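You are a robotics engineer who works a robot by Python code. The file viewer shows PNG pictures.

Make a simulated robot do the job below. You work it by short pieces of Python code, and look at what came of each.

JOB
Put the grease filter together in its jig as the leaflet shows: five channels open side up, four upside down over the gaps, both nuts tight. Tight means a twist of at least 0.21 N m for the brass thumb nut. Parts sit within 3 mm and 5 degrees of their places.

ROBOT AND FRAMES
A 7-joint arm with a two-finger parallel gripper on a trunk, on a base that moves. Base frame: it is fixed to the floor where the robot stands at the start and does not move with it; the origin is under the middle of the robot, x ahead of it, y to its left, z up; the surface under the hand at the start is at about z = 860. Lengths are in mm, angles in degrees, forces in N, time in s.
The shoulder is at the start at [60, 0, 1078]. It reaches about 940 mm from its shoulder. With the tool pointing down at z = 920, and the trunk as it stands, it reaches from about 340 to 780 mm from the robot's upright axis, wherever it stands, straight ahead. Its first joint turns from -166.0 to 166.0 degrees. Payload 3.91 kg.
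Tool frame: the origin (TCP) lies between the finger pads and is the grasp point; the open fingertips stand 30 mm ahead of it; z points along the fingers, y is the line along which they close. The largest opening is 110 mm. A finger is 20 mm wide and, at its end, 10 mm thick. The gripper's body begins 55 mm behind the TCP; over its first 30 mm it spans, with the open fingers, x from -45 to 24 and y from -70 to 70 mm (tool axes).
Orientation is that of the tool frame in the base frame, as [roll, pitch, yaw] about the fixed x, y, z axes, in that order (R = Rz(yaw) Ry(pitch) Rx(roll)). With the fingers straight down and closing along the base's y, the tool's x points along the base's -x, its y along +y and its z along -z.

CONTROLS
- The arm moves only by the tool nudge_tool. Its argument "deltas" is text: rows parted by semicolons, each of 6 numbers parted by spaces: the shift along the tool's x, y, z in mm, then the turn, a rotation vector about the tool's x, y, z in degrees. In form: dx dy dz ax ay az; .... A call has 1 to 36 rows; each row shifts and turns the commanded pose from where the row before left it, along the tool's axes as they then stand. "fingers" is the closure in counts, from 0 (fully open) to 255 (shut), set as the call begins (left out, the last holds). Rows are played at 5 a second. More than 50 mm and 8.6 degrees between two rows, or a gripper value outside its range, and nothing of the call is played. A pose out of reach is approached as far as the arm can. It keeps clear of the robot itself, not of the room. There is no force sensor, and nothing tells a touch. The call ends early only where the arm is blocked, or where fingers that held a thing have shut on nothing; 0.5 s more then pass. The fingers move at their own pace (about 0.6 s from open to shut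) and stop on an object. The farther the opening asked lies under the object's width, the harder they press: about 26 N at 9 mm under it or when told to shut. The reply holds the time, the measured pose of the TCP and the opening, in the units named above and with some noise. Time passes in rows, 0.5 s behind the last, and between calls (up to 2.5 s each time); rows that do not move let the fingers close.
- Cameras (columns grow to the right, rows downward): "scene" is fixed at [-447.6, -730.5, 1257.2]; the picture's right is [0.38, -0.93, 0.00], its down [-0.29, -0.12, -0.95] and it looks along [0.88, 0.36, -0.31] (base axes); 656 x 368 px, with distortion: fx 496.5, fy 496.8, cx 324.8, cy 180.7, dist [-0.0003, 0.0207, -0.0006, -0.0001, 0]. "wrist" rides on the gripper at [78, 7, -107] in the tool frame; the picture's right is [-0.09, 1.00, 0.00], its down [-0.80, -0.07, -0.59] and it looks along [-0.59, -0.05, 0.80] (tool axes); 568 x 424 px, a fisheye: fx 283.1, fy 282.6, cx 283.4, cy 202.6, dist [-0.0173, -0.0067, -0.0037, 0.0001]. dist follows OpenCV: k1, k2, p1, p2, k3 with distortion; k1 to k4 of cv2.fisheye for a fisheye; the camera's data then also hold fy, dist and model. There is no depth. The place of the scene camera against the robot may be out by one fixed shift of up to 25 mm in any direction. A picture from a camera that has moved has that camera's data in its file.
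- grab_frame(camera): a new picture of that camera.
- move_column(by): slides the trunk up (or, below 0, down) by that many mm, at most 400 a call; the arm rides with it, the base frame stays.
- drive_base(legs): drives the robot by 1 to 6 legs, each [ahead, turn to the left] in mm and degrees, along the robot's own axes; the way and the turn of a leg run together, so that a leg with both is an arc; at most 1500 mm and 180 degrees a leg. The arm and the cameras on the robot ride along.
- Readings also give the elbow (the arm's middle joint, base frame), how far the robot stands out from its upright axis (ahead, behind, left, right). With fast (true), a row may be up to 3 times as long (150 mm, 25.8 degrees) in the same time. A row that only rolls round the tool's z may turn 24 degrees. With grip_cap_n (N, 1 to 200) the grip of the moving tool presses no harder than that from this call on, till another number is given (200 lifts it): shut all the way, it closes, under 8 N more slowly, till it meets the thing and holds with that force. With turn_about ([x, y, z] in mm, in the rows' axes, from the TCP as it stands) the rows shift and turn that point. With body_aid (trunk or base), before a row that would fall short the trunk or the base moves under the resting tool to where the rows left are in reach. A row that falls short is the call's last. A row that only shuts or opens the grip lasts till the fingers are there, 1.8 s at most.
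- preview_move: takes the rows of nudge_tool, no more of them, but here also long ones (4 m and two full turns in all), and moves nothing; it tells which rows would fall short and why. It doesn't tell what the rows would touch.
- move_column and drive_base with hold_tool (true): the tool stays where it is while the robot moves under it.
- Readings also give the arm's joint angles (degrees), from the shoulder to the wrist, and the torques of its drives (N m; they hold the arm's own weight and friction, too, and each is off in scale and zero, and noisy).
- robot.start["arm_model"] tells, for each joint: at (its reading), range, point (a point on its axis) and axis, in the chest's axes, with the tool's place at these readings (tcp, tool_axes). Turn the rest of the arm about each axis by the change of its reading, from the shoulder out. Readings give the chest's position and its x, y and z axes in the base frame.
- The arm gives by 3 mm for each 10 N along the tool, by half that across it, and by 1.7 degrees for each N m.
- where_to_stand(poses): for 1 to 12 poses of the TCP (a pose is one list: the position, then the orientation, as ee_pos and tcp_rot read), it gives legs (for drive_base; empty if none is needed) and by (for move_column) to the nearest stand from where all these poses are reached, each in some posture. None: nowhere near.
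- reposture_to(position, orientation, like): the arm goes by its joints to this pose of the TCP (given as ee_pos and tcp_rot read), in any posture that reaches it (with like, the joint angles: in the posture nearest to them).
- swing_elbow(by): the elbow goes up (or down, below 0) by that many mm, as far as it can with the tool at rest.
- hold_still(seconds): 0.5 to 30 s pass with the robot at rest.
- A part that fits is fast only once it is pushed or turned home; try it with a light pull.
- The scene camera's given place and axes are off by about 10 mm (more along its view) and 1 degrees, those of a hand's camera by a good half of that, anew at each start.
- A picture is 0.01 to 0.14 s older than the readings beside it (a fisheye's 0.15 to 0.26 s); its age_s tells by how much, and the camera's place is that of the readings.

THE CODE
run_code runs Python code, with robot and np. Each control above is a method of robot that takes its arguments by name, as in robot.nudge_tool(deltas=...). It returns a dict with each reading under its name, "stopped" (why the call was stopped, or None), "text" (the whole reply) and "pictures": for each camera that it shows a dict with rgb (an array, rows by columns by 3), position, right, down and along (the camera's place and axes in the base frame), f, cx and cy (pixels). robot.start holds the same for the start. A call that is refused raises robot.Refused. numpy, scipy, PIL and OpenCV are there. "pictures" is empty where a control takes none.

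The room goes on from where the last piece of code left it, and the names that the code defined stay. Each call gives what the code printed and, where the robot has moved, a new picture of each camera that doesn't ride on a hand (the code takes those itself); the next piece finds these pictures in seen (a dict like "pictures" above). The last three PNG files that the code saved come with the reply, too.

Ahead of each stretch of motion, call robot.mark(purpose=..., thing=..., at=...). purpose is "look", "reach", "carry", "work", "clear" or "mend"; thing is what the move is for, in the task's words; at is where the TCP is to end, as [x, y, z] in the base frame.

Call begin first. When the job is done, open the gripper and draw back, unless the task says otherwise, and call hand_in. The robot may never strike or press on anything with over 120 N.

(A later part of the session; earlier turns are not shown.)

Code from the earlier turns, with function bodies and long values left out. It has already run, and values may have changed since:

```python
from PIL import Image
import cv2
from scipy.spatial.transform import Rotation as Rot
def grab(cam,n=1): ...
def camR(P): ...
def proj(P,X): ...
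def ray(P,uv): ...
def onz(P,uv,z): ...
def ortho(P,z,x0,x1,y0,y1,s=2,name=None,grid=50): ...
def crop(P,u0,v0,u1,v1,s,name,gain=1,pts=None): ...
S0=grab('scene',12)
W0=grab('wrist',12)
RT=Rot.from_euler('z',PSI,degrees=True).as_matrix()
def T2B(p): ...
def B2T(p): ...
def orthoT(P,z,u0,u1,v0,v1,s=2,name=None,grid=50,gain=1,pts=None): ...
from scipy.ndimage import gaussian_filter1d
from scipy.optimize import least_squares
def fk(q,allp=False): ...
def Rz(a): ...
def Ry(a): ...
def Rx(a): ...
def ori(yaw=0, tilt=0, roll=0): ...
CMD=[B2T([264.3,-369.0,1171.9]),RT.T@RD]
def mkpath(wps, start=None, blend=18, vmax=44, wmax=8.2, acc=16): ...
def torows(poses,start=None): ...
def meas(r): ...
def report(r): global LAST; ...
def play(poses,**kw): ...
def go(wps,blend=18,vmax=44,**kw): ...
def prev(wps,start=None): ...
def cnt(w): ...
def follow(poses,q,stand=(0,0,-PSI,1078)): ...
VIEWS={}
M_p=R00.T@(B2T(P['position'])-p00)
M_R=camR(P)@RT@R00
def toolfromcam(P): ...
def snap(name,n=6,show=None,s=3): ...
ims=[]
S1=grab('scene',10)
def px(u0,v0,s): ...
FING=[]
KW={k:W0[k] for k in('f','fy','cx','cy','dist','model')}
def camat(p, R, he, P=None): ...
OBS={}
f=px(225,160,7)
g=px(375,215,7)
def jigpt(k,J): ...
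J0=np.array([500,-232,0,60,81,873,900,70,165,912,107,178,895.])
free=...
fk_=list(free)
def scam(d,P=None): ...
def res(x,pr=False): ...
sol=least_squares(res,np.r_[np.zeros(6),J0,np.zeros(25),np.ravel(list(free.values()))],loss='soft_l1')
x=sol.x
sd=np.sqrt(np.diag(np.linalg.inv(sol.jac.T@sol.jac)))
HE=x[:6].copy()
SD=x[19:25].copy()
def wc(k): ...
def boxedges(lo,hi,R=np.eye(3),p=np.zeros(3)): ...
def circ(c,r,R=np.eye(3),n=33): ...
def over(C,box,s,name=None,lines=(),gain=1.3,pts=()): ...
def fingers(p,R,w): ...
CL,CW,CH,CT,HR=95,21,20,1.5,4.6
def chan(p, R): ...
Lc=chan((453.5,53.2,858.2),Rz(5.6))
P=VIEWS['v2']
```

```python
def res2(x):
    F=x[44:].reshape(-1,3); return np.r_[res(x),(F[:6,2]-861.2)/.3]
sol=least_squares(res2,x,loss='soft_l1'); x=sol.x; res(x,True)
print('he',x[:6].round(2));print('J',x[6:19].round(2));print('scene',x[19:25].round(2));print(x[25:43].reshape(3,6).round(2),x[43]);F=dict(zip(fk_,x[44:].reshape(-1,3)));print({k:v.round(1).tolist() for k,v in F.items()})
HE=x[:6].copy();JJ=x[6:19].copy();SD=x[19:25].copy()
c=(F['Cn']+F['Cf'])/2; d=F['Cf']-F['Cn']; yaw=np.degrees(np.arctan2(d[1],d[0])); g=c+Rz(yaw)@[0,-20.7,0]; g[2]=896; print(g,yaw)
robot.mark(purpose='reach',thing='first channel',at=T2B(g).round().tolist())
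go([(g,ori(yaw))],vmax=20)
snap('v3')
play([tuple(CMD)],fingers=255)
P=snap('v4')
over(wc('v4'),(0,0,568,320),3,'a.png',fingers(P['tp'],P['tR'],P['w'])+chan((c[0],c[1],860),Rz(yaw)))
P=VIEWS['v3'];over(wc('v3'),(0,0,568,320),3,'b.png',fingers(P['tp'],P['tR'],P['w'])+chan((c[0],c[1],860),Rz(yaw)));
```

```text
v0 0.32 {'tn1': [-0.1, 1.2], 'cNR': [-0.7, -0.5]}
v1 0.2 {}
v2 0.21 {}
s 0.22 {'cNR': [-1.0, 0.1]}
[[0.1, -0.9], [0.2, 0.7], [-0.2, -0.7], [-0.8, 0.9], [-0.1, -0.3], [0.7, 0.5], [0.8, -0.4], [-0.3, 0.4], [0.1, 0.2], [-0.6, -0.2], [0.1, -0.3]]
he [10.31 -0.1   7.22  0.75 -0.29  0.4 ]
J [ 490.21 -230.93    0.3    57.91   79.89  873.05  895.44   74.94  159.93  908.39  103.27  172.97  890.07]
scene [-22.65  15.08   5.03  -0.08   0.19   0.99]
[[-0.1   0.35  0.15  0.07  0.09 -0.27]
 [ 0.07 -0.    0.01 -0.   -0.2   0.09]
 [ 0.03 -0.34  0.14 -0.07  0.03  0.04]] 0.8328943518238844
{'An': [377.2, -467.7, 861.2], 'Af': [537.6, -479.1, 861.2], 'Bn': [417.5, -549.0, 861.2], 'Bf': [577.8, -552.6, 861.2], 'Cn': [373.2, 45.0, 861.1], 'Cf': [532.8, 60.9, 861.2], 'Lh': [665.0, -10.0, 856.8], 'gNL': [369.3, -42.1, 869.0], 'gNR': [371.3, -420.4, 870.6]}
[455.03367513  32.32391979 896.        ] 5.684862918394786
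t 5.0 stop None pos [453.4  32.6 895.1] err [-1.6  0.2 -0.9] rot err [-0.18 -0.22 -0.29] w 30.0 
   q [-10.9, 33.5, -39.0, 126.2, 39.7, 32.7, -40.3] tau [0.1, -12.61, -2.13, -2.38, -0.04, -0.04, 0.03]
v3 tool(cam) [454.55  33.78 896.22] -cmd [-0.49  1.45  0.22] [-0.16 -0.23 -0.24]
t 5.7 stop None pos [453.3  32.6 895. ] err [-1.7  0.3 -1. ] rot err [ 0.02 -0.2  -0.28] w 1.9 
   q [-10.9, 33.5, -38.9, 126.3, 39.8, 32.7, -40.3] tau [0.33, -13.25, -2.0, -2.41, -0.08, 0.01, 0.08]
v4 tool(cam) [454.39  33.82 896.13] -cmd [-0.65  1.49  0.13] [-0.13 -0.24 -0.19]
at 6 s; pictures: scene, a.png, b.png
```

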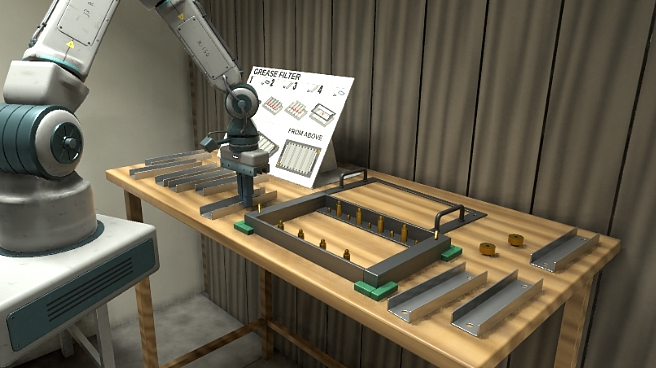

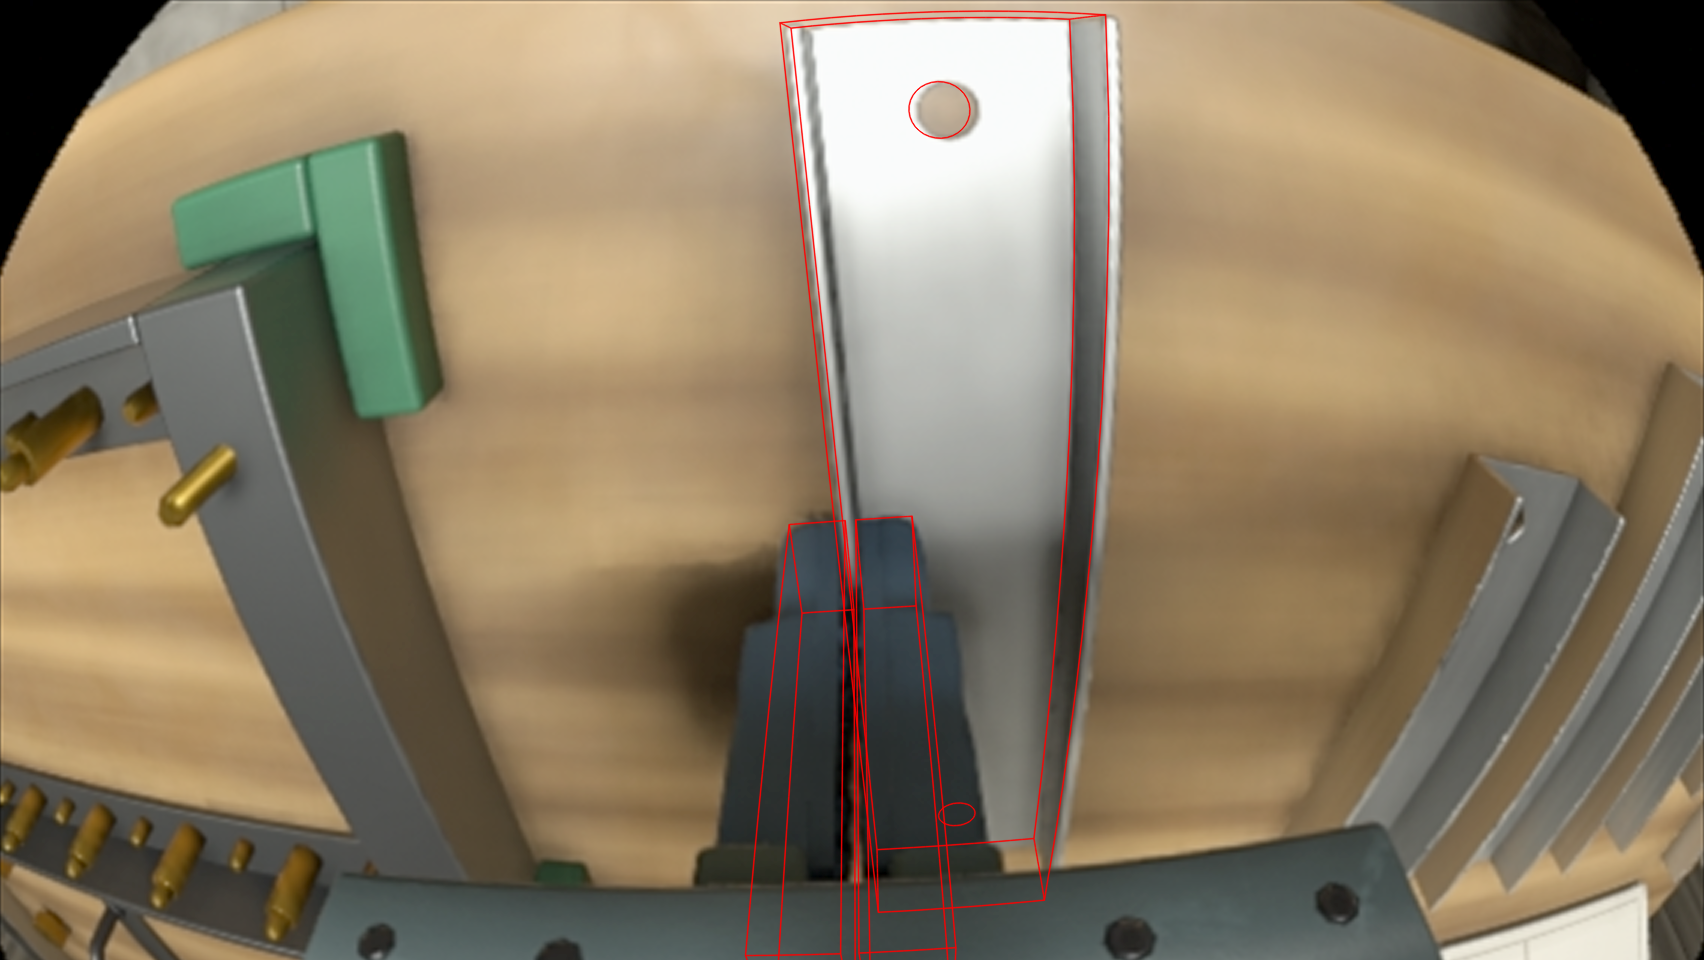

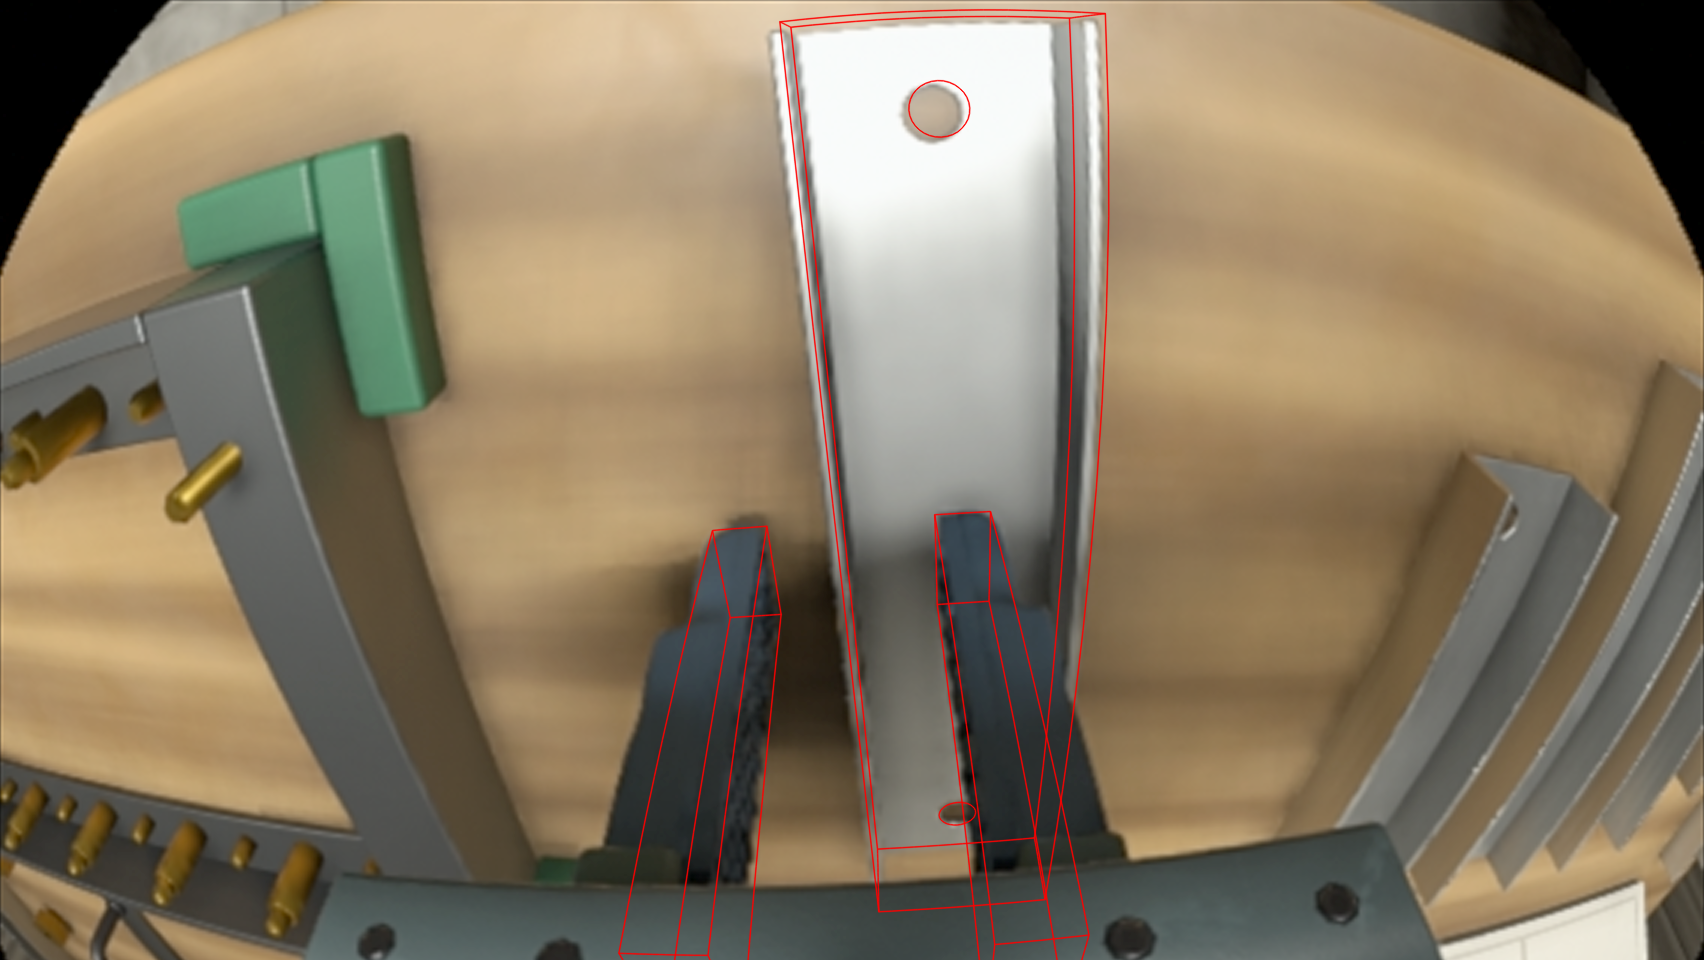

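```python
def go(wps,blend=18,vmax=44,rest=0,**kw):
    ps=mkpath(wps,blend=blend,vmax=vmax); return play(ps+[ps[-1]]*rest,**kw)
def Jp(a,b,z): return Rz(JJ[2])@np.array([a,b,z])+[JJ[0],JJ[1],0]
P=snap('v4b'); print(np.abs(P['rgbf']-VIEWS['v4']['rgbf']).mean())
t=Jp(0,116-21,899)
robot.mark(purpose='carry',thing='first channel',at=T2B(t).round().tolist())
go([((455,28,962),ori(5)),((t[0],t[1],962),ori(.3)),((t[0],t[1],940),ori(.3))],blend=12,rest=1)
P=snap('v5')
def jiglines():
    L=[]
    for s in(-1,1):
        for i in range(5): L+=[circ(Jp(80*s,(i-2)*58,z),3) for z in(862,JJ[5])]
        for i in range(4): L+=[circ(Jp(80*s,(i-1.5)*58,z),r) for z,r in((862,6),(JJ[6]-8,6),(JJ[6],3))]
        L+=[circ(Jp(75*s,-160*s,z),2.5) for z in(JJ[12],JJ[9])]
    return L
over(wc('v5'),(0,0,568,320),3.3,'a.png',jiglines());
```

```text
v4b tool(cam) [454.39  33.82 896.13] -cmd [-0.65  1.49  0.13] [-0.13 -0.24 -0.19]
1.2048178
t 7.6 stop None pos [ 490.8 -135.6  940.6] err [1.1 0.3 0.6] rot err [0.1 0.  0.1] w 1.9 
   q [8.2, 36.5, -45.3, 112.7, 36.2, 45.9, -51.5] tau [-0.35, -15.02, -3.3, -3.97, -0.16, 0.08, 0.09]
v5 tool(cam) [ 491.01 -135.72  941.28] -cmd [1.3  0.22 1.28] [ 0.03 -0.06 -0.05]
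at 8 s; pictures: scene, a.png
```

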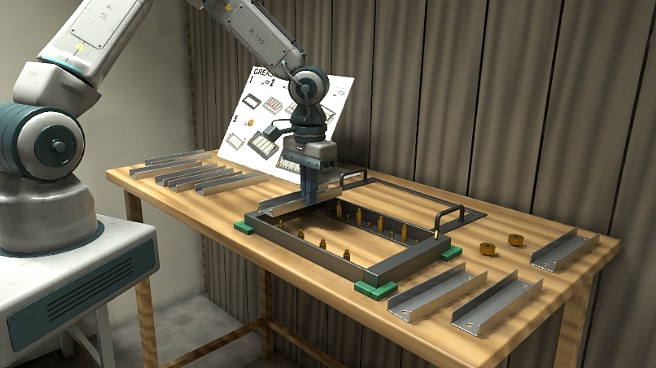

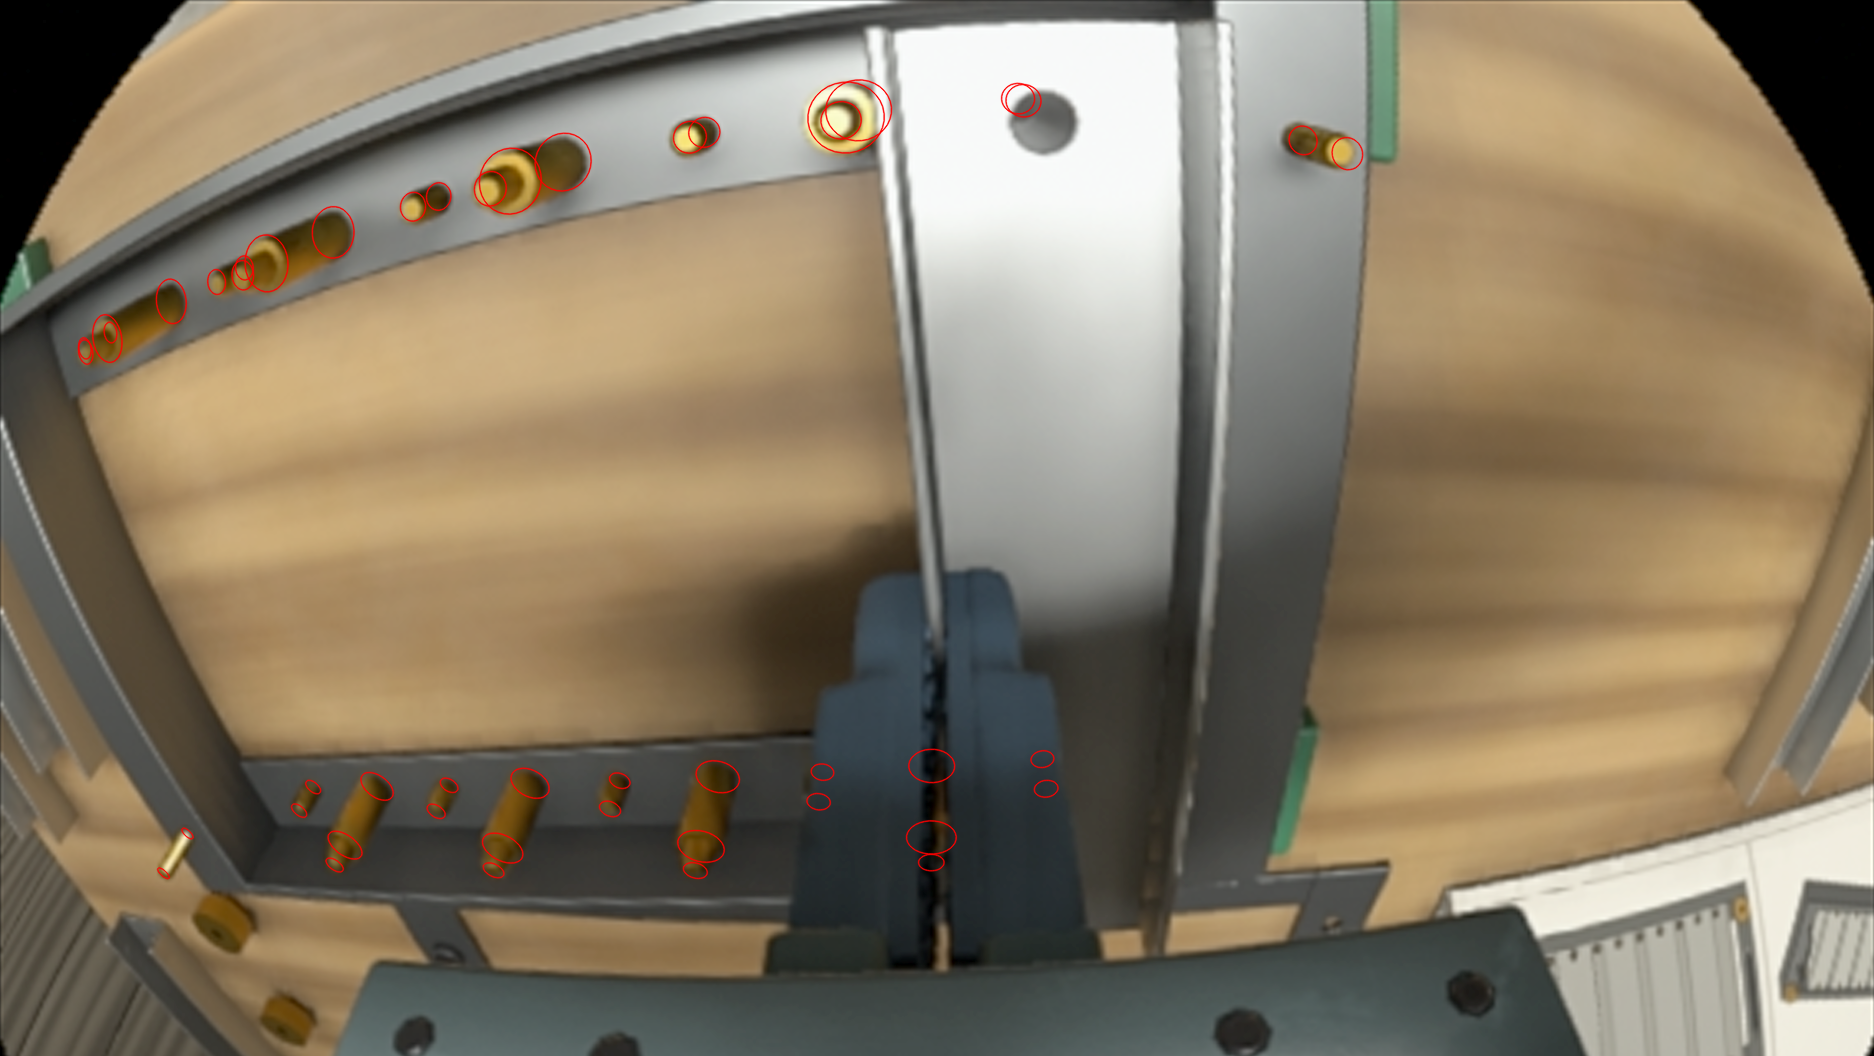

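```python
from scipy.ndimage import map_coordinates
def hitbox(X,cpos,b,eps=1.0):
    lo,hi,R,p=b; o=(X-p)@R; d=(cpos-X)@R; L=np.linalg.norm(d,axis=1); d=d/L[:,None]+1e-12
    t1=(np.array(lo)-o)/d;t2=(np.array(hi)-o)/d; a=np.minimum(t1,t2).max(1);c=np.maximum(t1,t2).min(1)
    return (c>np.maximum(a,eps))&(a<L)
def gripocc(P,m=1.5):
    p,R,w=P['tp'],P['tR'],P['w']; o=[((-26,-62,-105),(25,62,-51),R,p)]
    for s in(-1,1):
        for t,z,xx in((11,30,10),(16,8,10),(19,-40,15)):
            a,b=sorted((s*(w/2-m),s*(w/2+t+m))); o.append(((-xx-m,a,-55),(xx+m,b,z+m),R,p))
    return o
def chanocc(p,R,m=0.):
    p=np.array(p,float); return [((-CL-m,-CW-m,-m),(CL+m,CW+m,CT+m),R,p),((-CL-m,-CW-m,-m),(CL+m,-CW+CT+m,CH+m),R,p),((-CL-m,CW-CT-m,-m),(CL+m,CW+m,CH+m),R,p)]
def frameocc(m=0.):
    R=Rz(JJ[2]);p=np.array([JJ[0],JJ[1],0]);o=[]
    for lo,hi in(((-103,145),(103,173)),((-103,-173),(103,-145)),((-103,-145),(-98,145)),((98,-145),(103,145))): o.append(((lo[0]-m,lo[1]-m,860),(hi[0]+m,hi[1]+m,JJ[12]+m),R,p))
    return o
def vis(X,C,occ):
    ok=np.ones(len(X),bool)
    for b in occ: ok&=~hitbox(X,C['position'],b)
    q=proj(C,X);h,w=C['rgb'].shape[:2]; ok&=(q[:,0]>4)&(q[:,1]>3)&(q[:,0]<w-5)&(q[:,1]<h-5)
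    if C['model']=='fisheye': ok&=np.hypot(q[:,0]-C['cx'],q[:,1]-C['cy'])<295
    return ok
def edgemeas(C,X,T,rng):
    q=proj(C,X);t=proj(C,X+T*.1)-q;t/=np.linalg.norm(t,axis=1,keepdims=True)+1e-12;n=np.c_[-t[:,1],t[:,0]]
    o=np.arange(-rng-1.5,rng+1.51,.125);S=q[:,None]+o[None,:,None]*n[:,None]
    if 'sq' not in C: C['sq']=np.sqrt(C['rgbf']*255).astype(np.float32)
    pr=cv2.remap(C['sq'],S[...,0].astype(np.float32),S[...,1].astype(np.float32),cv2.INTER_CUBIC)
    g=gaussian_filter1d(pr,4,axis=1,order=1)*8; gm=g.mean(2,keepdims=True); g=np.sqrt((gm[...,0]**2)+4*((g-gm)**2).sum(2))
    pk=np.zeros_like(g);pk[:,1:-1]=g[:,1:-1]*((g[:,1:-1]>=g[:,2:])&(g[:,1:-1]>g[:,:-2])); pk*=(abs(o)<=rng)*np.exp(-.5*(o/rng*1.3)**2)
    i=pk.argmax(1);st=g[np.arange(len(i)),i]*(pk.max(1)>0)
    return q+o[i][:,None]*n,n,np.clip((st-3)/9,0,1)
def edgefit(items,x0,sig,rngs=(4,2.5,1.5,1.5),pr=True):
    # items: (camfun(x), modelfun(x,C)->X,T[,ok], occfun(x))
    x=np.array(x0,float);x0=x.copy();sig=np.array(sig,float)
    for rng in rngs:
        D=[]
        for cf,mf,of in items:
            C=cf(x);m=mf(x,C);ok=vis(m[0],C,of(x))
            if len(m)>2: ok&=m[2]
            D.append((ok,)+edgemeas(C,m[0][ok],m[1][ok],rng))
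        def r(x):
            o=[]
            for (cf,mf,of),(ok,q,n,w) in zip(items,D):
                C=cf(x);o.append(((proj(C,mf(x,C)[0][ok])-q)*n).sum(1)*w/(.25*rng))
            e=np.concatenate(o); return np.r_[np.sign(e)*np.sqrt(np.log1p(e*e)),(x-x0)/sig]
        s=least_squares(r,x,x_scale=sig,diff_step=None);x=s.x
    if pr: print('  n',[int((d[3]>.3).sum()) for d in D],'med px',np.round(np.median(abs(s.fun[:-len(x)][np.concatenate([d[3] for d in D])>.5]))*.375,2))
    return x
def seg(a,b,n):
    a=np.array(a,float);b=np.array(b,float);return np.linspace(a,b,n),np.tile((b-a)/np.linalg.norm(b-a),(n,1))
def arc(c,r,a0,a1,n):
    a=np.linspace(a0,a1,n);return np.array(c)+np.c_[r*np.cos(a),r*np.sin(a),0*a],np.c_[-np.sin(a),np.cos(a),0*a]
def cat(L): return np.concatenate([l[0] for l in L]),np.concatenate([l[1] for l in L])
def cyl(c,r,z0,z1,cp,n=3,base=True,top=True):
    a=np.arctan2(cp[1]-c[1],cp[0]-c[0]);L=[]
    for s in(-1,1):
        e=c[:2]+r*np.array([np.cos(a+s*np.pi/2),np.sin(a+s*np.pi/2)]);L.append(seg([*e,z0+.15*(z1-z0)],[*e,z1-.2*(z1-z0)],n))
    if base:L.append(arc([c[0],c[1],z0],r,a-1.1,a+1.1,5))
    if top:L.append(arc([c[0],c[1],z1],r,a+np.pi-1,a+np.pi+1,4))
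    return L
JG=np.array([58,80,862.5,872.5,887.5,895,3,6,75,160,890,907,2.7]) # pitch,hl,ledge,short top,shoulder,tall top,r,R,su,sv,frame top,stud top,stud r
def pinmodel(g,cp,short=range(5),tall=range(4),studs=(-1,1),J=None):
    J=JJ if J is None else J; R=Rz(J[2]);o=np.array([J[0],J[1],0]);L=[]
    for s in(-1,1):
        for i in short: L+=cyl(R@[g[1]*s,(i-2)*g[0],0]+o,g[6],g[2],g[3],cp)
        for i in tall:
            c=R@[g[1]*s,(i-1.5)*g[0],0]+o;L+=cyl(c,g[7],g[2],g[4],cp,6,top=False)+cyl(c,g[6],g[4],g[5],cp,2)
        if s in studs: L+=cyl(R@[g[8]*s,-g[9]*s,0]+o,g[12],g[10],g[11],cp,5)
    return cat(L)
def chanmodel(p,R,cp,dims=None):
    l,w,h,t,hr=dims if dims is not None else (CL,CW,CH,CT,HR); c=R.T@(cp-p);L=[]; inv=c[2]<0; zh=0 if inv else t
    for s in(-1,1):
        a=np.arctan2(c[1],c[0]-80*s); L.append(arc([80*s,0,zh],hr,a-1.6,a+1.6,14)); L.append(arc([80*s,0,t-zh],hr,a+np.pi-1.2,a+np.pi+1.2,8))
        side=c[1]*s>w; z=(h if side else 0) if inv else (0 if side else h)
        L.append(seg([-l+3,s*w,z],[l-3,s*w,z],36))
        out=c[0]*s>l; z=(t-zh) if out else zh
        L.append(seg([s*l,-w+4,z],[s*l,w-4,z],10))
        for s2 in(-1,1): L.append(seg([s*l,s2*(w-t/2),5],[s*l,s2*(w-t/2),h-3],3))
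    X,T=cat(L); ok=~((abs(T[:,2])>.9)&(abs(X[:,1]-c[1])<.25*np.linalg.norm(X-c,axis=1)))
    return X@R.T+p,T@R.T,ok
def dcam(P,d,he=None): return camat(P['tp']+d[:3],Rot.from_rotvec(d[3:6],degrees=True).as_matrix()@P['tR'],HE if he is None else he,P)
P=snap('v5b'); print(np.abs(P['rgbf']-VIEWS['v5']['rgbf']).mean())
CL,CW,CH,CT,HR=95,22,18,2,4.6
vs=['v0','v1','v2','v4b','v5b']
held0=(VIEWS['v5b']['tp']+[0.3,21,-36],Rz(.3))
items=[]
for i,v in enumerate(vs):
    P=VIEWS[v]
    items.append((lambda x,P=P,i=i:dcam(P,x[19+6*i:25+6*i],np.r_[HE[:3],x[16:19]]),lambda x,C:pinmodel(x[:13],C['position'],J=x[13:16]),lambda x,P=P,v=v:gripocc(P)+frameocc()+(chanocc(*held0,2) if v=='v5b' else [])))
x=edgefit(items,np.r_[JG,JJ[:3],HE[3:],np.zeros(30)],np.r_[.01,.01,np.ones(11)*2,3,3,1,.5,.5,.5,np.tile([.5,.5,.7,.07,.07,.1],5)],rngs=(3,2,1.5,1.5))
print(x[:13].round(2),x[13:16].round(2),x[16:19].round(2));print(x[19:].reshape(-1,6).round(2)); xj=x
```

```text
v5b tool(cam) [ 491.01 -135.72  941.28] -cmd [1.3  0.22 1.28] [ 0.03 -0.06 -0.05]
0.72739047
  n [407, 366, 295, 192, 329] med px 0.23
[ 58.01  80.   862.6  871.33 887.6  894.6    3.12   5.4   75.16 160.19 891.58 907.83   2.67] [ 489.21 -231.39    0.21] [ 0.47 -0.29  0.2 ]
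[[-0.14  0.48 -0.74 -0.01 -0.01 -0.14]
 [ 0.56 -0.3  -0.04  0.03 -0.08  0.26]
 [ 0.18 -0.27 -0.11 -0.02  0.04  0.15]
 [-0.31 -0.25 -0.61  0.02  0.04 -0.19]
 [-0.26  0.35  1.37 -0.01  0.02 -0.08]]
at 8 s; pictures: none, as the robot has not moved
```

```python
JG=xj[:13].copy();JJ[:3]=xj[13:16];HE[3:]=xj[16:19];JJ[12]=891.5
for i,v in enumerate(vs): VIEWS[v]['d']=xj[19+6*i:25+6*i]
def wc(k): P=VIEWS[k]; return dcam(P,P.get('d',np.zeros(6)))
def rv(a): return Rot.from_rotvec(a,degrees=True).as_matrix()
items=[]
for v in['v0','v1','v2']:
    C=wc(v);items.append((lambda x,C=C:C,lambda x,C:chanmodel(x[5:8],Rz(x[8]),C['position'],x[:5]),lambda x,v=v:gripocc(VIEWS[v])+chanocc(x[5:8],Rz(x[8]),-.6)))
for v in['v5b']:
    C=wc(v);items.append((lambda x,C=C:C,lambda x,C:chanmodel(x[9:12],rv(x[12:15]),C['position'],x[:5]),lambda x,v=v:gripocc(VIEWS[v])+chanocc(x[9:12],rv(x[12:15]),-.6)))
x=edgefit(items,[95,22,18,2,4.6,452.5,52.5,860,5.6,489,-114.5,906.5,0,0,.3],[2,2,2,.1,1,3,3,.3,1,3,3,.5,.5,.3,1],rngs=(3,2,1.5,1.5,1.5)); print(x.round(2))
CL,CW,CH,CT,HR=x[:5]
over(wc('v5b'),(230,0,430,300),5,'a.png',chan(x[9:12],rv(x[12:15])))
over(wc('v1'),(400,70,510,250),7,'b.png',chan(x[5:8],Rz(x[8])));
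```

```text
n [50, 85, 96, 72] med px 0.2
[  94.95   22.19   16.04    1.98    4.8   452.32   53.15  858.69    5.53  490.76 -113.99  906.46   -0.5    -0.18    0.49]
at 8 s; pictures: a.png, b.png
```

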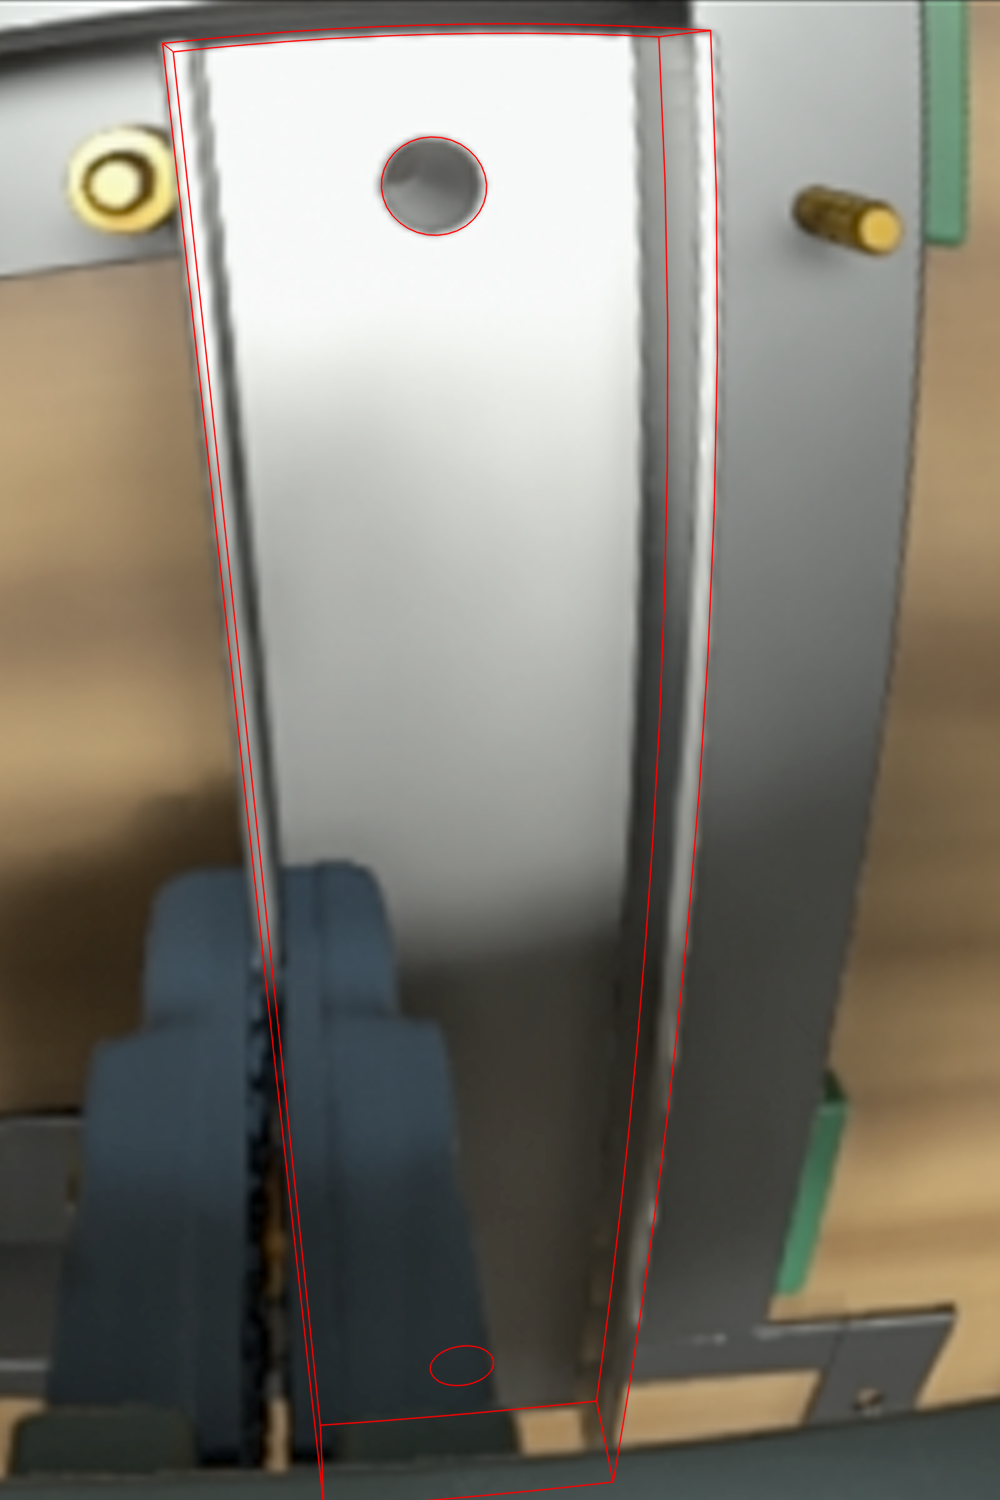

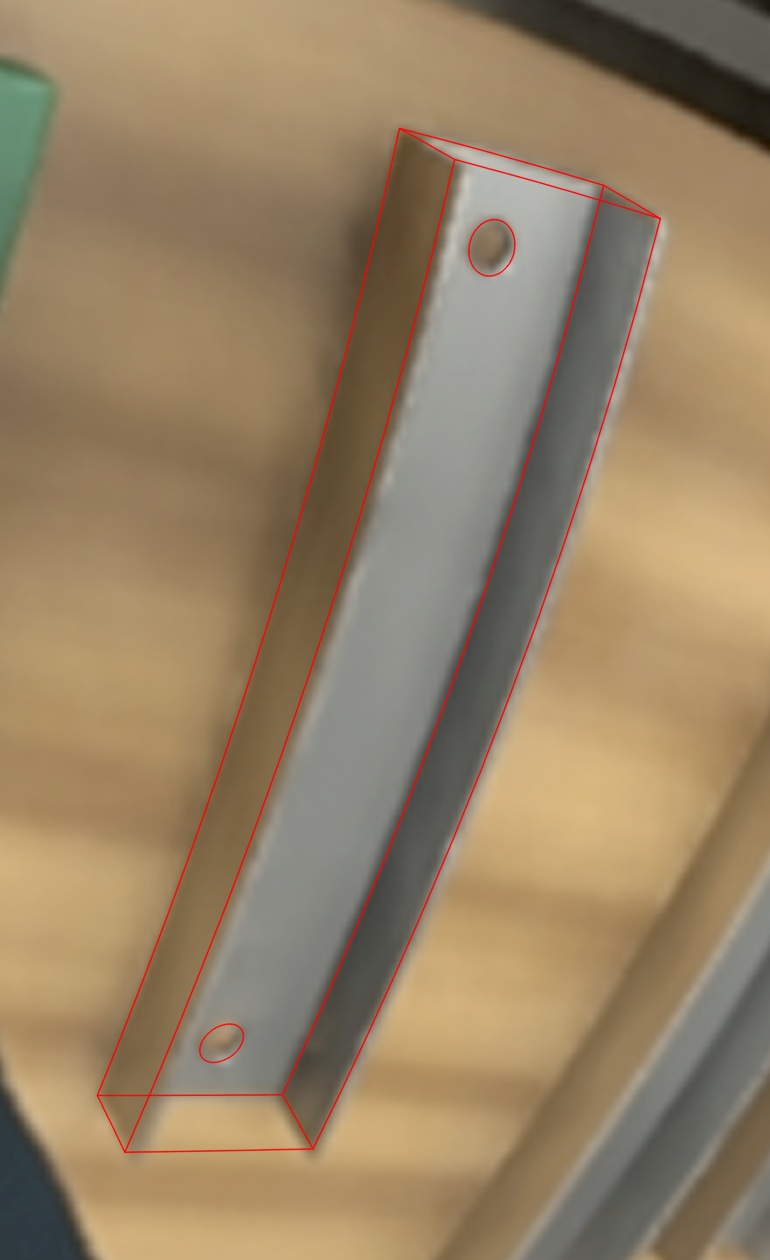

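```python
CL,CW,CH,CT,HR=95,22,18,2,4.65; ZT=859.3
PLACED=[]
def fitview(v,occ=(),**kw):
    P=VIEWS[v]; O=gripocc(P)+frameocc()+list(occ)+[b for c in PLACED for b in chanocc(*c,.7)]
    P['d']=edgefit([(lambda x:dcam(P,x),lambda x,C:pinmodel(JG,C['position'],**kw),lambda x:O)],P.get('d',np.zeros(6)),[1,1,1,.1,.1,.25],rngs=(3,2,1.5,1.5)); print('  view corr',P['d'].round(2)); return wc(v)
def fitchan(v,p,R,sig=(3,3,.4,.3,.3,1),rngs=(4,2.5,1.5,1.5),occ=()):
    C=wc(v);P=VIEWS[v];p=np.array(p,float)
    x=edgefit([(lambda x:C,lambda x,C:chanmodel(p+x[:3],rv(x[3:])@R,C['position']),lambda x:gripocc(P)+list(occ)+chanocc(p+x[:3],rv(x[3:])@R,-.6))],np.zeros(6),sig,rngs=rngs)
    p=p+x[:3];R=rv(x[3:])@R; print('  chan',p.round(2),'yaw',round(yawof(R),2),'x',x.round(2)); return p,R
def yawof(R): return np.degrees(np.arctan2(R[1,0],R[0,0]))
def truetool(v): P=VIEWS[v];d=P.get('d',np.zeros(6));return P['tp']+d[:3],rv(d[3:])@P['tR']
def sethold(v,p,R): tp,tR=truetool(v); HOLD[:]=[tR.T@(p-tp),tR.T@R]
def held(v): tp,tR=truetool(v); return tp+tR@HOLD[0],tR@HOLD[1]
HOLD=[None,None]; sethold('v5b',x[9:12],rv(x[12:15]))
def jiglines():
    L=[];g=JG
    for s in(-1,1):
        for i in range(5): L+=[circ(Jp(80*s,(i-2)*58,g[3]),3)]
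        for i in range(4): L+=[circ(Jp(80*s,(i-1.5)*58,z),r) for z,r in((g[4],g[7]),(g[5],3))]
        L+=[circ(Jp(g[8]*s,-g[9]*s,z),g[12]) for z in g[10:12]]
    return L
def check(v,slot,name='a.png'):
    snap(v); fitview(v,chanocc(*held(v),2)); p,R=fitchan(v,*held(v),sig=(2,2,.3,.3,.3,.7),occ=frameocc()); sethold(v,p,R)
    e=Jp(0,slot,p[2])-p; ey=JJ[2]-yawof(R); print('  to go',e.round(2),round(ey,2))
    over(wc(v),(100,0,500,310),3.5,name,jiglines()+chan(p,R)); return p,R,e,ey
def corr(p,e,ey,z): # command that brings the channel's origin by e, to height z
    d=np.array([e[0],e[1],z-p[2]]); off=CMD[1]@HOLD[0]; return CMD[0]+d+off-Rz(ey)@off,Rz(ey)@CMD[1]
p,R,e,ey=check('v5c',116.2)
go([corr(p,e,ey,889.5)],vmax=14,rest=1)
p,R,e,ey=check('v6',116)
```

```text
v5c tool(cam) [ 491.01 -135.72  941.28] -cmd [1.3  0.22 1.28] [ 0.03 -0.06 -0.05]
  n [334] med px 0.23
  view corr [-0.26  0.34  1.39  0.01  0.03 -0.07]
  n [72] med px 0.14
  chan [ 490.77 -114.36  906.17] yaw 0.36 x [ 0.01 -0.37 -0.31 -0.18 -0.28 -0.14]
  to go [-1.98 -0.83  0.  ] -0.15
t 8.4 stop None pos [ 487.6 -136.3  923.2] err [-0.   0.4 -0.1] rot err [0.1  0.   0.25] w 1.9 
   q [9.8, 37.8, -43.5, 113.5, 37.8, 43.7, -53.1] tau [-0.64, -15.2, -2.99, -3.33, -0.12, 0.01, 0.11]
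v6 tool(cam) [ 487.43 -136.78  922.39] -cmd [-0.24 -0.02 -0.94] [ 0.09 -0.07  0.3 ]
  n [316] med px 0.26
  view corr [ 0.63  0.2   1.75 -0.13  0.06 -0.24]
  n [72] med px 0.12
  chan [ 488.03 -115.43  887.87] yaw 0.45 x [-0.02  0.18  0.26 -0.01  0.13  0.05]
  to go [0.76 0.04 0.  ] -0.24
at 8 s; pictures: scene, a.png
```

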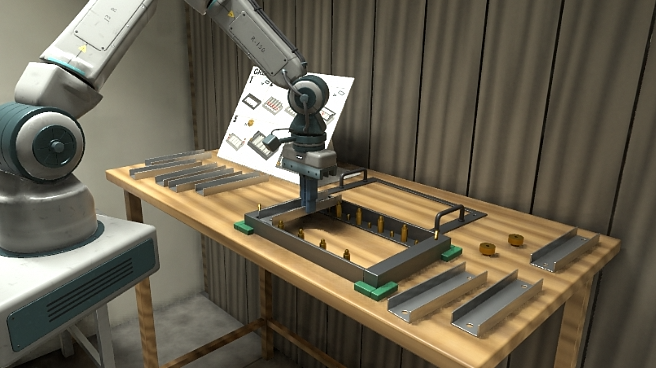

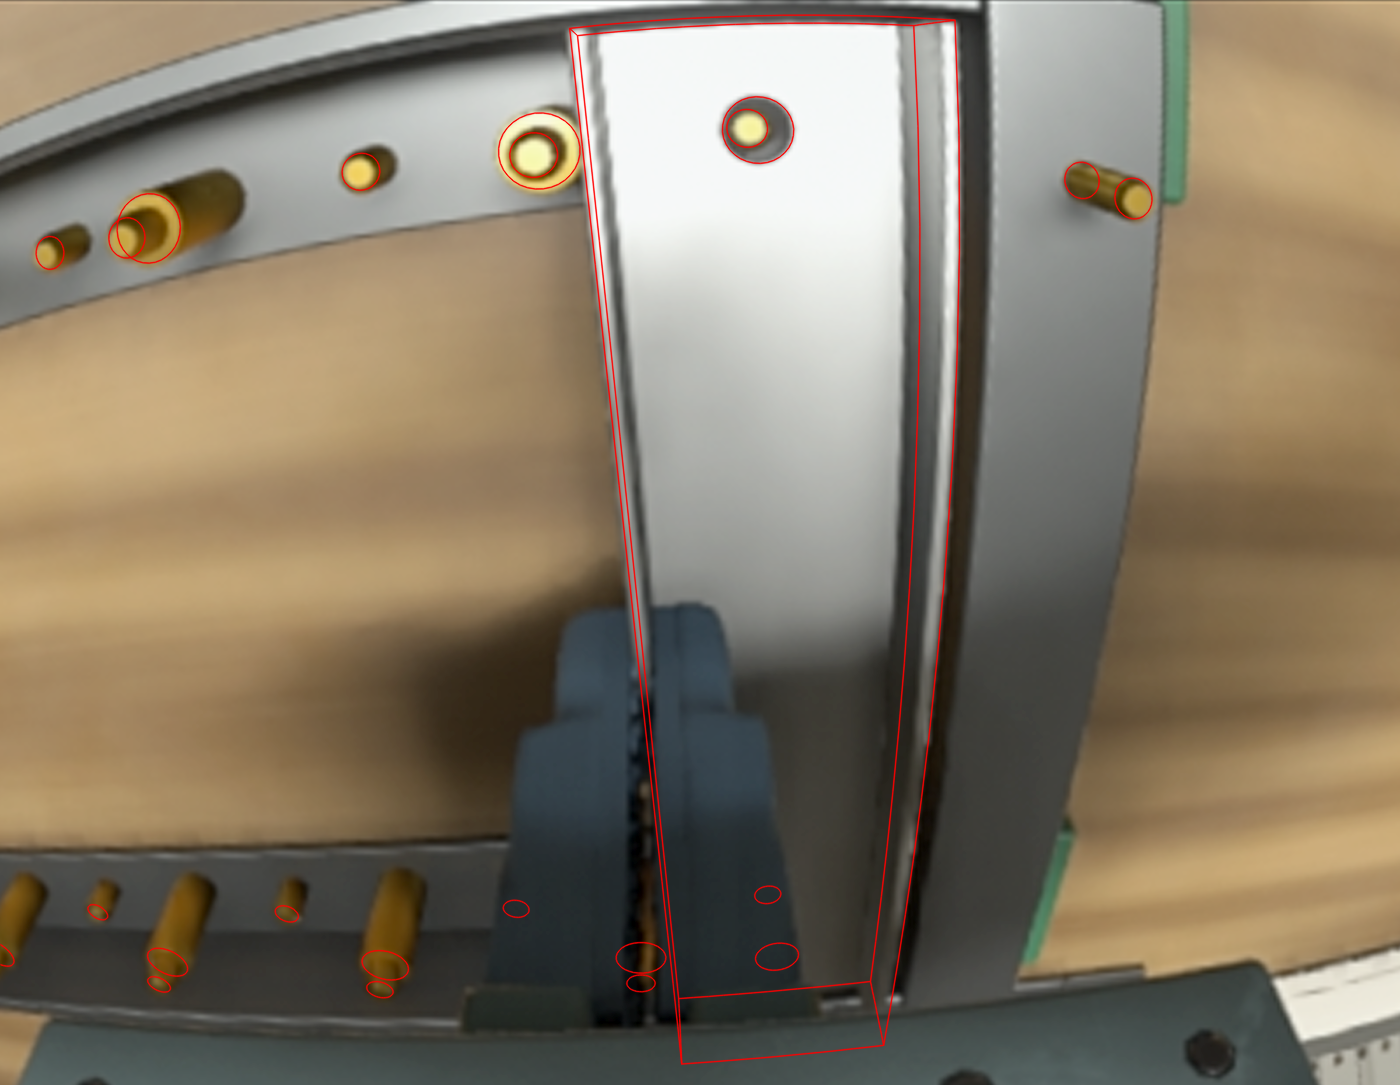

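```python
go([corr(p,e*.7,ey*.7,862.6)],vmax=10,rest=1)
p,R,e,ey=check('v7',116)
```

```text
t 9.3 stop None pos [ 487.9 -136.9  899.4] err [-0.3 -0.1  1.3] rot err [ 0.1  -0.2  -0.08] w 1.9 
   q [11.7, 40.0, -40.9, 114.0, 40.3, 40.9, -54.6] tau [0.04, -13.49, -3.04, -2.96, -0.27, 0.03, 0.17]
v7 tool(cam) [ 487.32 -136.87  899.26] -cmd [-0.82 -0.13  1.2 ] [ 0.12 -0.12 -0.07]
  n [232] med px 0.28
  view corr [ 0.86 -0.35  3.3  -0.04 -0.1   0.02]
  n [71] med px 0.21
  chan [ 488.38 -116.11  866.44] yaw 0.25 x [-0.01 -0.12  0.11 -0.1  -0.07  0.08]
  to go [0.41 0.72 0.  ] -0.04
at 9 s; pictures: scene, a.png
```

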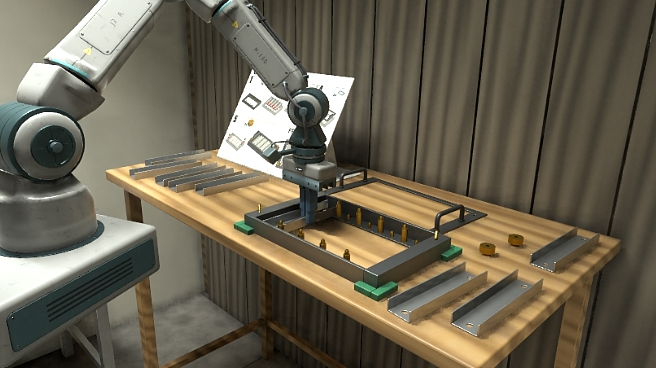

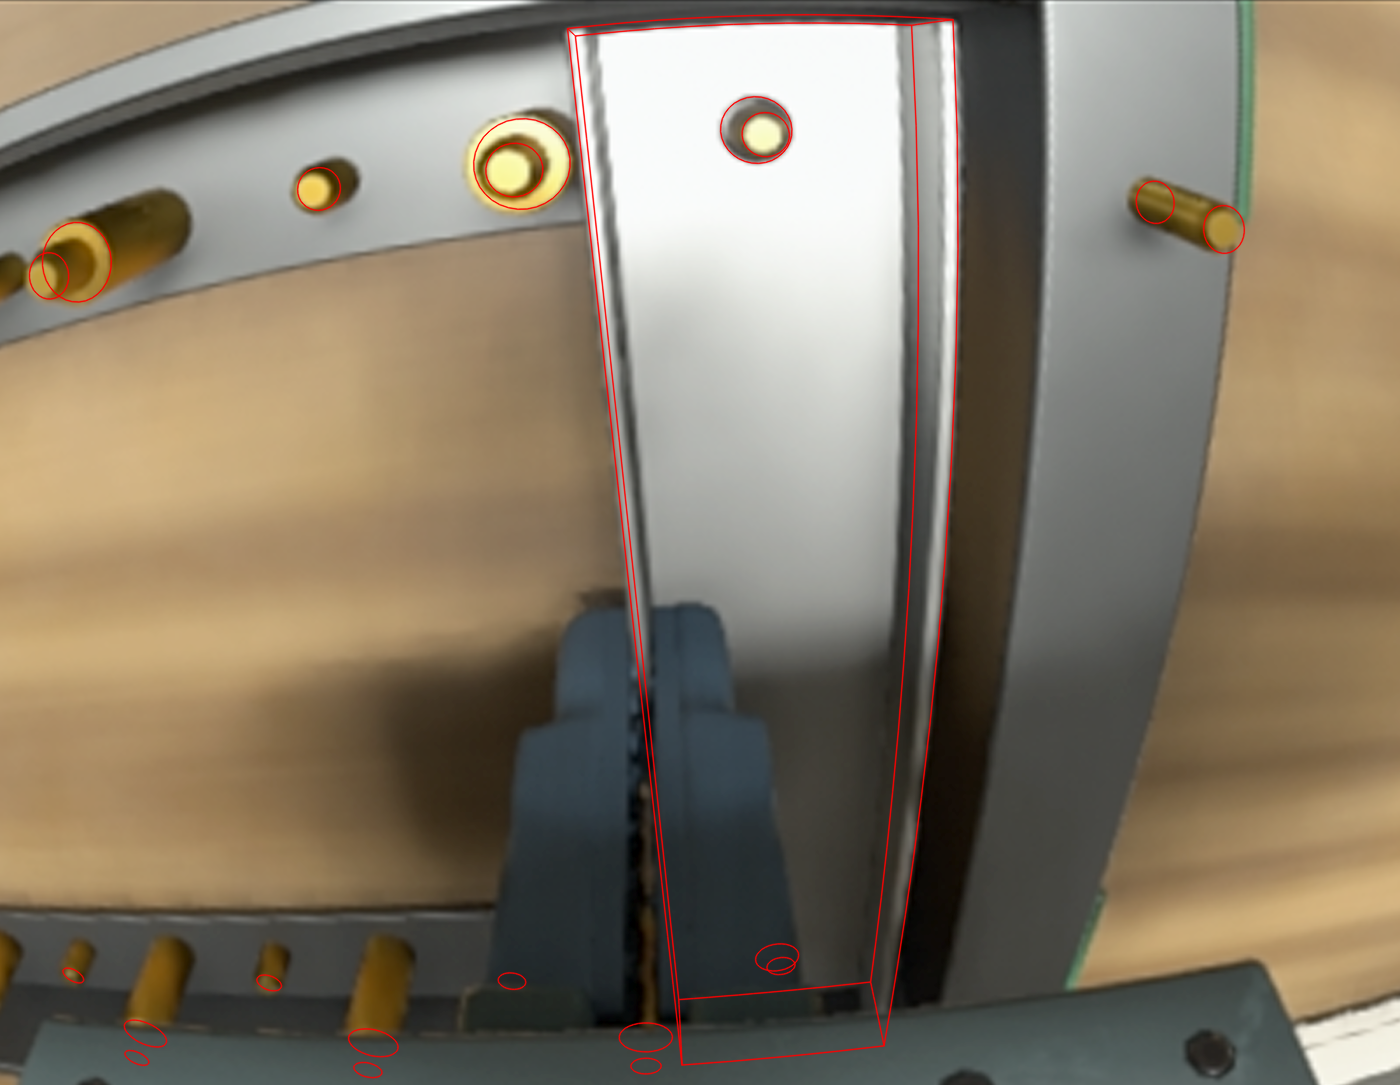

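```python
# extra: 13 top disc r,14 short disc z,15 tall disc z,16 shoulder r,17 ledge inner,18 bar inner,19 bar outer,20 wall outer,21 table z,22 stud disc z
JG=np.r_[58,80,862.5,871.3,887.6,894.6,3.2,5.8,75,160,890.5,907.8,2.9,2.3,873,896,6,68,145,173,103,859.5,909]
def pinmodel(g,cp,short=range(5),tall=range(4),studs=(-1,1),J=None,frame=True):
    J=JJ if J is None else J; R=Rz(J[2]);o=np.array([J[0],J[1],0]);L=[];ok=[];c0=R.T@(cp-o)
    def add(l,k=True):
        for a in l: L.append(a);ok.append(np.full(len(a[0]),k))
    for s in(-1,1):
        for i in short:
            c=np.array([g[1]*s,(i-2)*g[0],g[14]]);add(cyl(c,g[6],g[2],g[3],c0),s>0 or abs(c[1]-c0[1])>30)
            if s<0: add([arc(c,g[13],0,5.7,10)],abs(c[1]-c0[1])<100 and c0[2]<1080)
        for i in tall:
            c=np.array([g[1]*s,(i-1.5)*g[0],g[15]]);k=s>0 or abs(c[1]-c0[1])>30;add(cyl(c,g[7],g[2],g[4],c0,6,top=False),k);add(cyl(c,g[6],g[4],g[5],c0,2),k)
            if s<0: add([arc(c,g[13],0,5.7,10)],abs(c[1]-c0[1])<100 and c0[2]<1080);add([arc([c[0],c[1],g[4]],g[16],0,6,18)],abs(c[1]-c0[1])<.45*(c0[2]-g[4]))
        if s in studs: add(cyl(np.array([g[8]*s,-g[9]*s,0]),g[12],g[10],g[11],c0,5))
        if frame:
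            z=g[2] if c0[0]*s>g[17] else g[21]; add([seg([s*g[17],-135,z],[s*g[17],135,z],30)])
            z=g[10] if c0[1]*s>g[18] else g[21]; add([seg([-55,s*g[18],z],[55,s*g[18],z],20)])
            z=g[21] if c0[1]*s>g[19] else g[10]; add([seg([-55,s*g[19],z],[55,s*g[19],z],20)])
            add([seg([s*g[20],-165,g[10]],[s*g[20],165,g[10]],30)])
    X,T=cat(L);return X@R.T+o,T@R.T,np.concatenate(ok)
vs=['v0','v1','v2','v4b','v5c','v6','v7']
items=[]
for i,v in enumerate(vs):
    P=VIEWS[v];P['d']=np.zeros(6);O=gripocc(P)+frameocc(-1.2)+(chanocc(*held(v),2) if i>2 else [])
    items.append((lambda x,P=P,i=i:dcam(P,x[29+6*i:35+6*i],np.r_[HE[:3],x[26:29]]),lambda x,C:pinmodel(x[:23],C['position'],J=x[23:26]),lambda x,O=O:O))
import time;t0=time.time()
def edgefit(items,x0,sig,rngs=(4,2.5,1.5,1.5),pr=True,xi=None,use=None):
    x0=np.array(x0,float);x=x0.copy() if xi is None else np.array(xi,float);sig=np.array(sig,float)
    for rng in rngs:
        Js=[];es=[];ws=[]
        for k,(cf,mf,of) in enumerate(items):
            C=cf(x);m=mf(x,C);ok=vis(m[0],C,of(x))
            if len(m)>2: ok&=m[2]
            q,n,w=edgemeas(C,m[0][ok],m[1][ok],rng)
            def r(x): C=cf(x);return ((proj(C,mf(x,C)[0][ok])-q)*n).sum(1)
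            e=r(x);J=np.zeros((len(e),len(x)))
            for j in (use(k) if use else range(len(x))):
                y=x.copy();y[j]+=1e-3;J[:,j]=np.clip((r(y)-e)*1e3,-50,50)
            Js.append(J);es.append(e);ws.append(w)
        J=np.vstack(Js);e=np.concatenate(es);w=np.concatenate(ws);d=np.zeros(len(x))
        for it in range(12):
            s=.25*rng;W=w/(s*s+(e+J@d)**2);d=-np.linalg.solve(J.T@(J*W[:,None])+np.diag(1/sig**2),J.T@(W*e)+(x-x0)/sig**2)
        x=x+d
    if pr: print('  n',[int((a>.3).sum()) for a in ws],'med px',np.round(np.median(abs(e+J@d)[w>.5]),2))
    return x
xj=edgefit(items,np.r_[JG,JJ[:3],HE[3:],np.zeros(42)],np.r_[.01,.01,np.ones(21)*1.5,3,3,1,.5,.5,.5,np.tile([.4,.4,.5,.07,.07,.1],7)],rngs=(3,2.5,2,1.5,1.5,1.5),use=lambda k:list(range(29))+list(range(29+6*k,35+6*k)))
print(xj[:23].round(2),xj[23:26].round(2),xj[26:29].round(2));print(xj[29:].reshape(-1,6).round(2),time.time()-t0)
JG=xj[:23].copy();JJ[:3]=xj[23:26];HE[3:]=xj[26:29];JJ[12]=JG[10]
for i,v in enumerate(vs): VIEWS[v]['d']=xj[29+6*i:35+6*i]
C=wc('v7');m=pinmodel(JG,C['position']);over(C,(0,0,500,310),3.8,'a.png',pts=m[0][m[2]&vis(m[0],C,items[-1][2](0))]);
```

```text
n [594, 510, 364, 245, 463, 449, 356] med px 0.24
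[ 58.01  79.99 861.86 870.66 886.93 893.91   3.17   5.45  75.28 159.93 889.18 907.13   2.74   2.4  872.08 895.33   5.86  68.27 146.84 173.82 103.54 857.59
 909.  ] [ 488.54 -231.94    0.04] [ 0.46 -0.14  0.07]
[[ 0.03  0.5  -0.79  0.06  0.12 -0.14]
 [ 0.19 -0.21 -0.53  0.08 -0.08  0.25]
 [ 0.24 -0.25 -0.71  0.02  0.05  0.2 ]
 [-0.39 -0.01 -1.27  0.02  0.05 -0.15]
 [-0.71  0.05  0.56  0.02 -0.05 -0.01]
 [ 0.12 -0.08  0.96 -0.09 -0.01 -0.17]
 [ 0.54  0.02  2.69 -0.14  0.02  0.02]] 4.75939416885376
at 9 s; pictures: a.png
```

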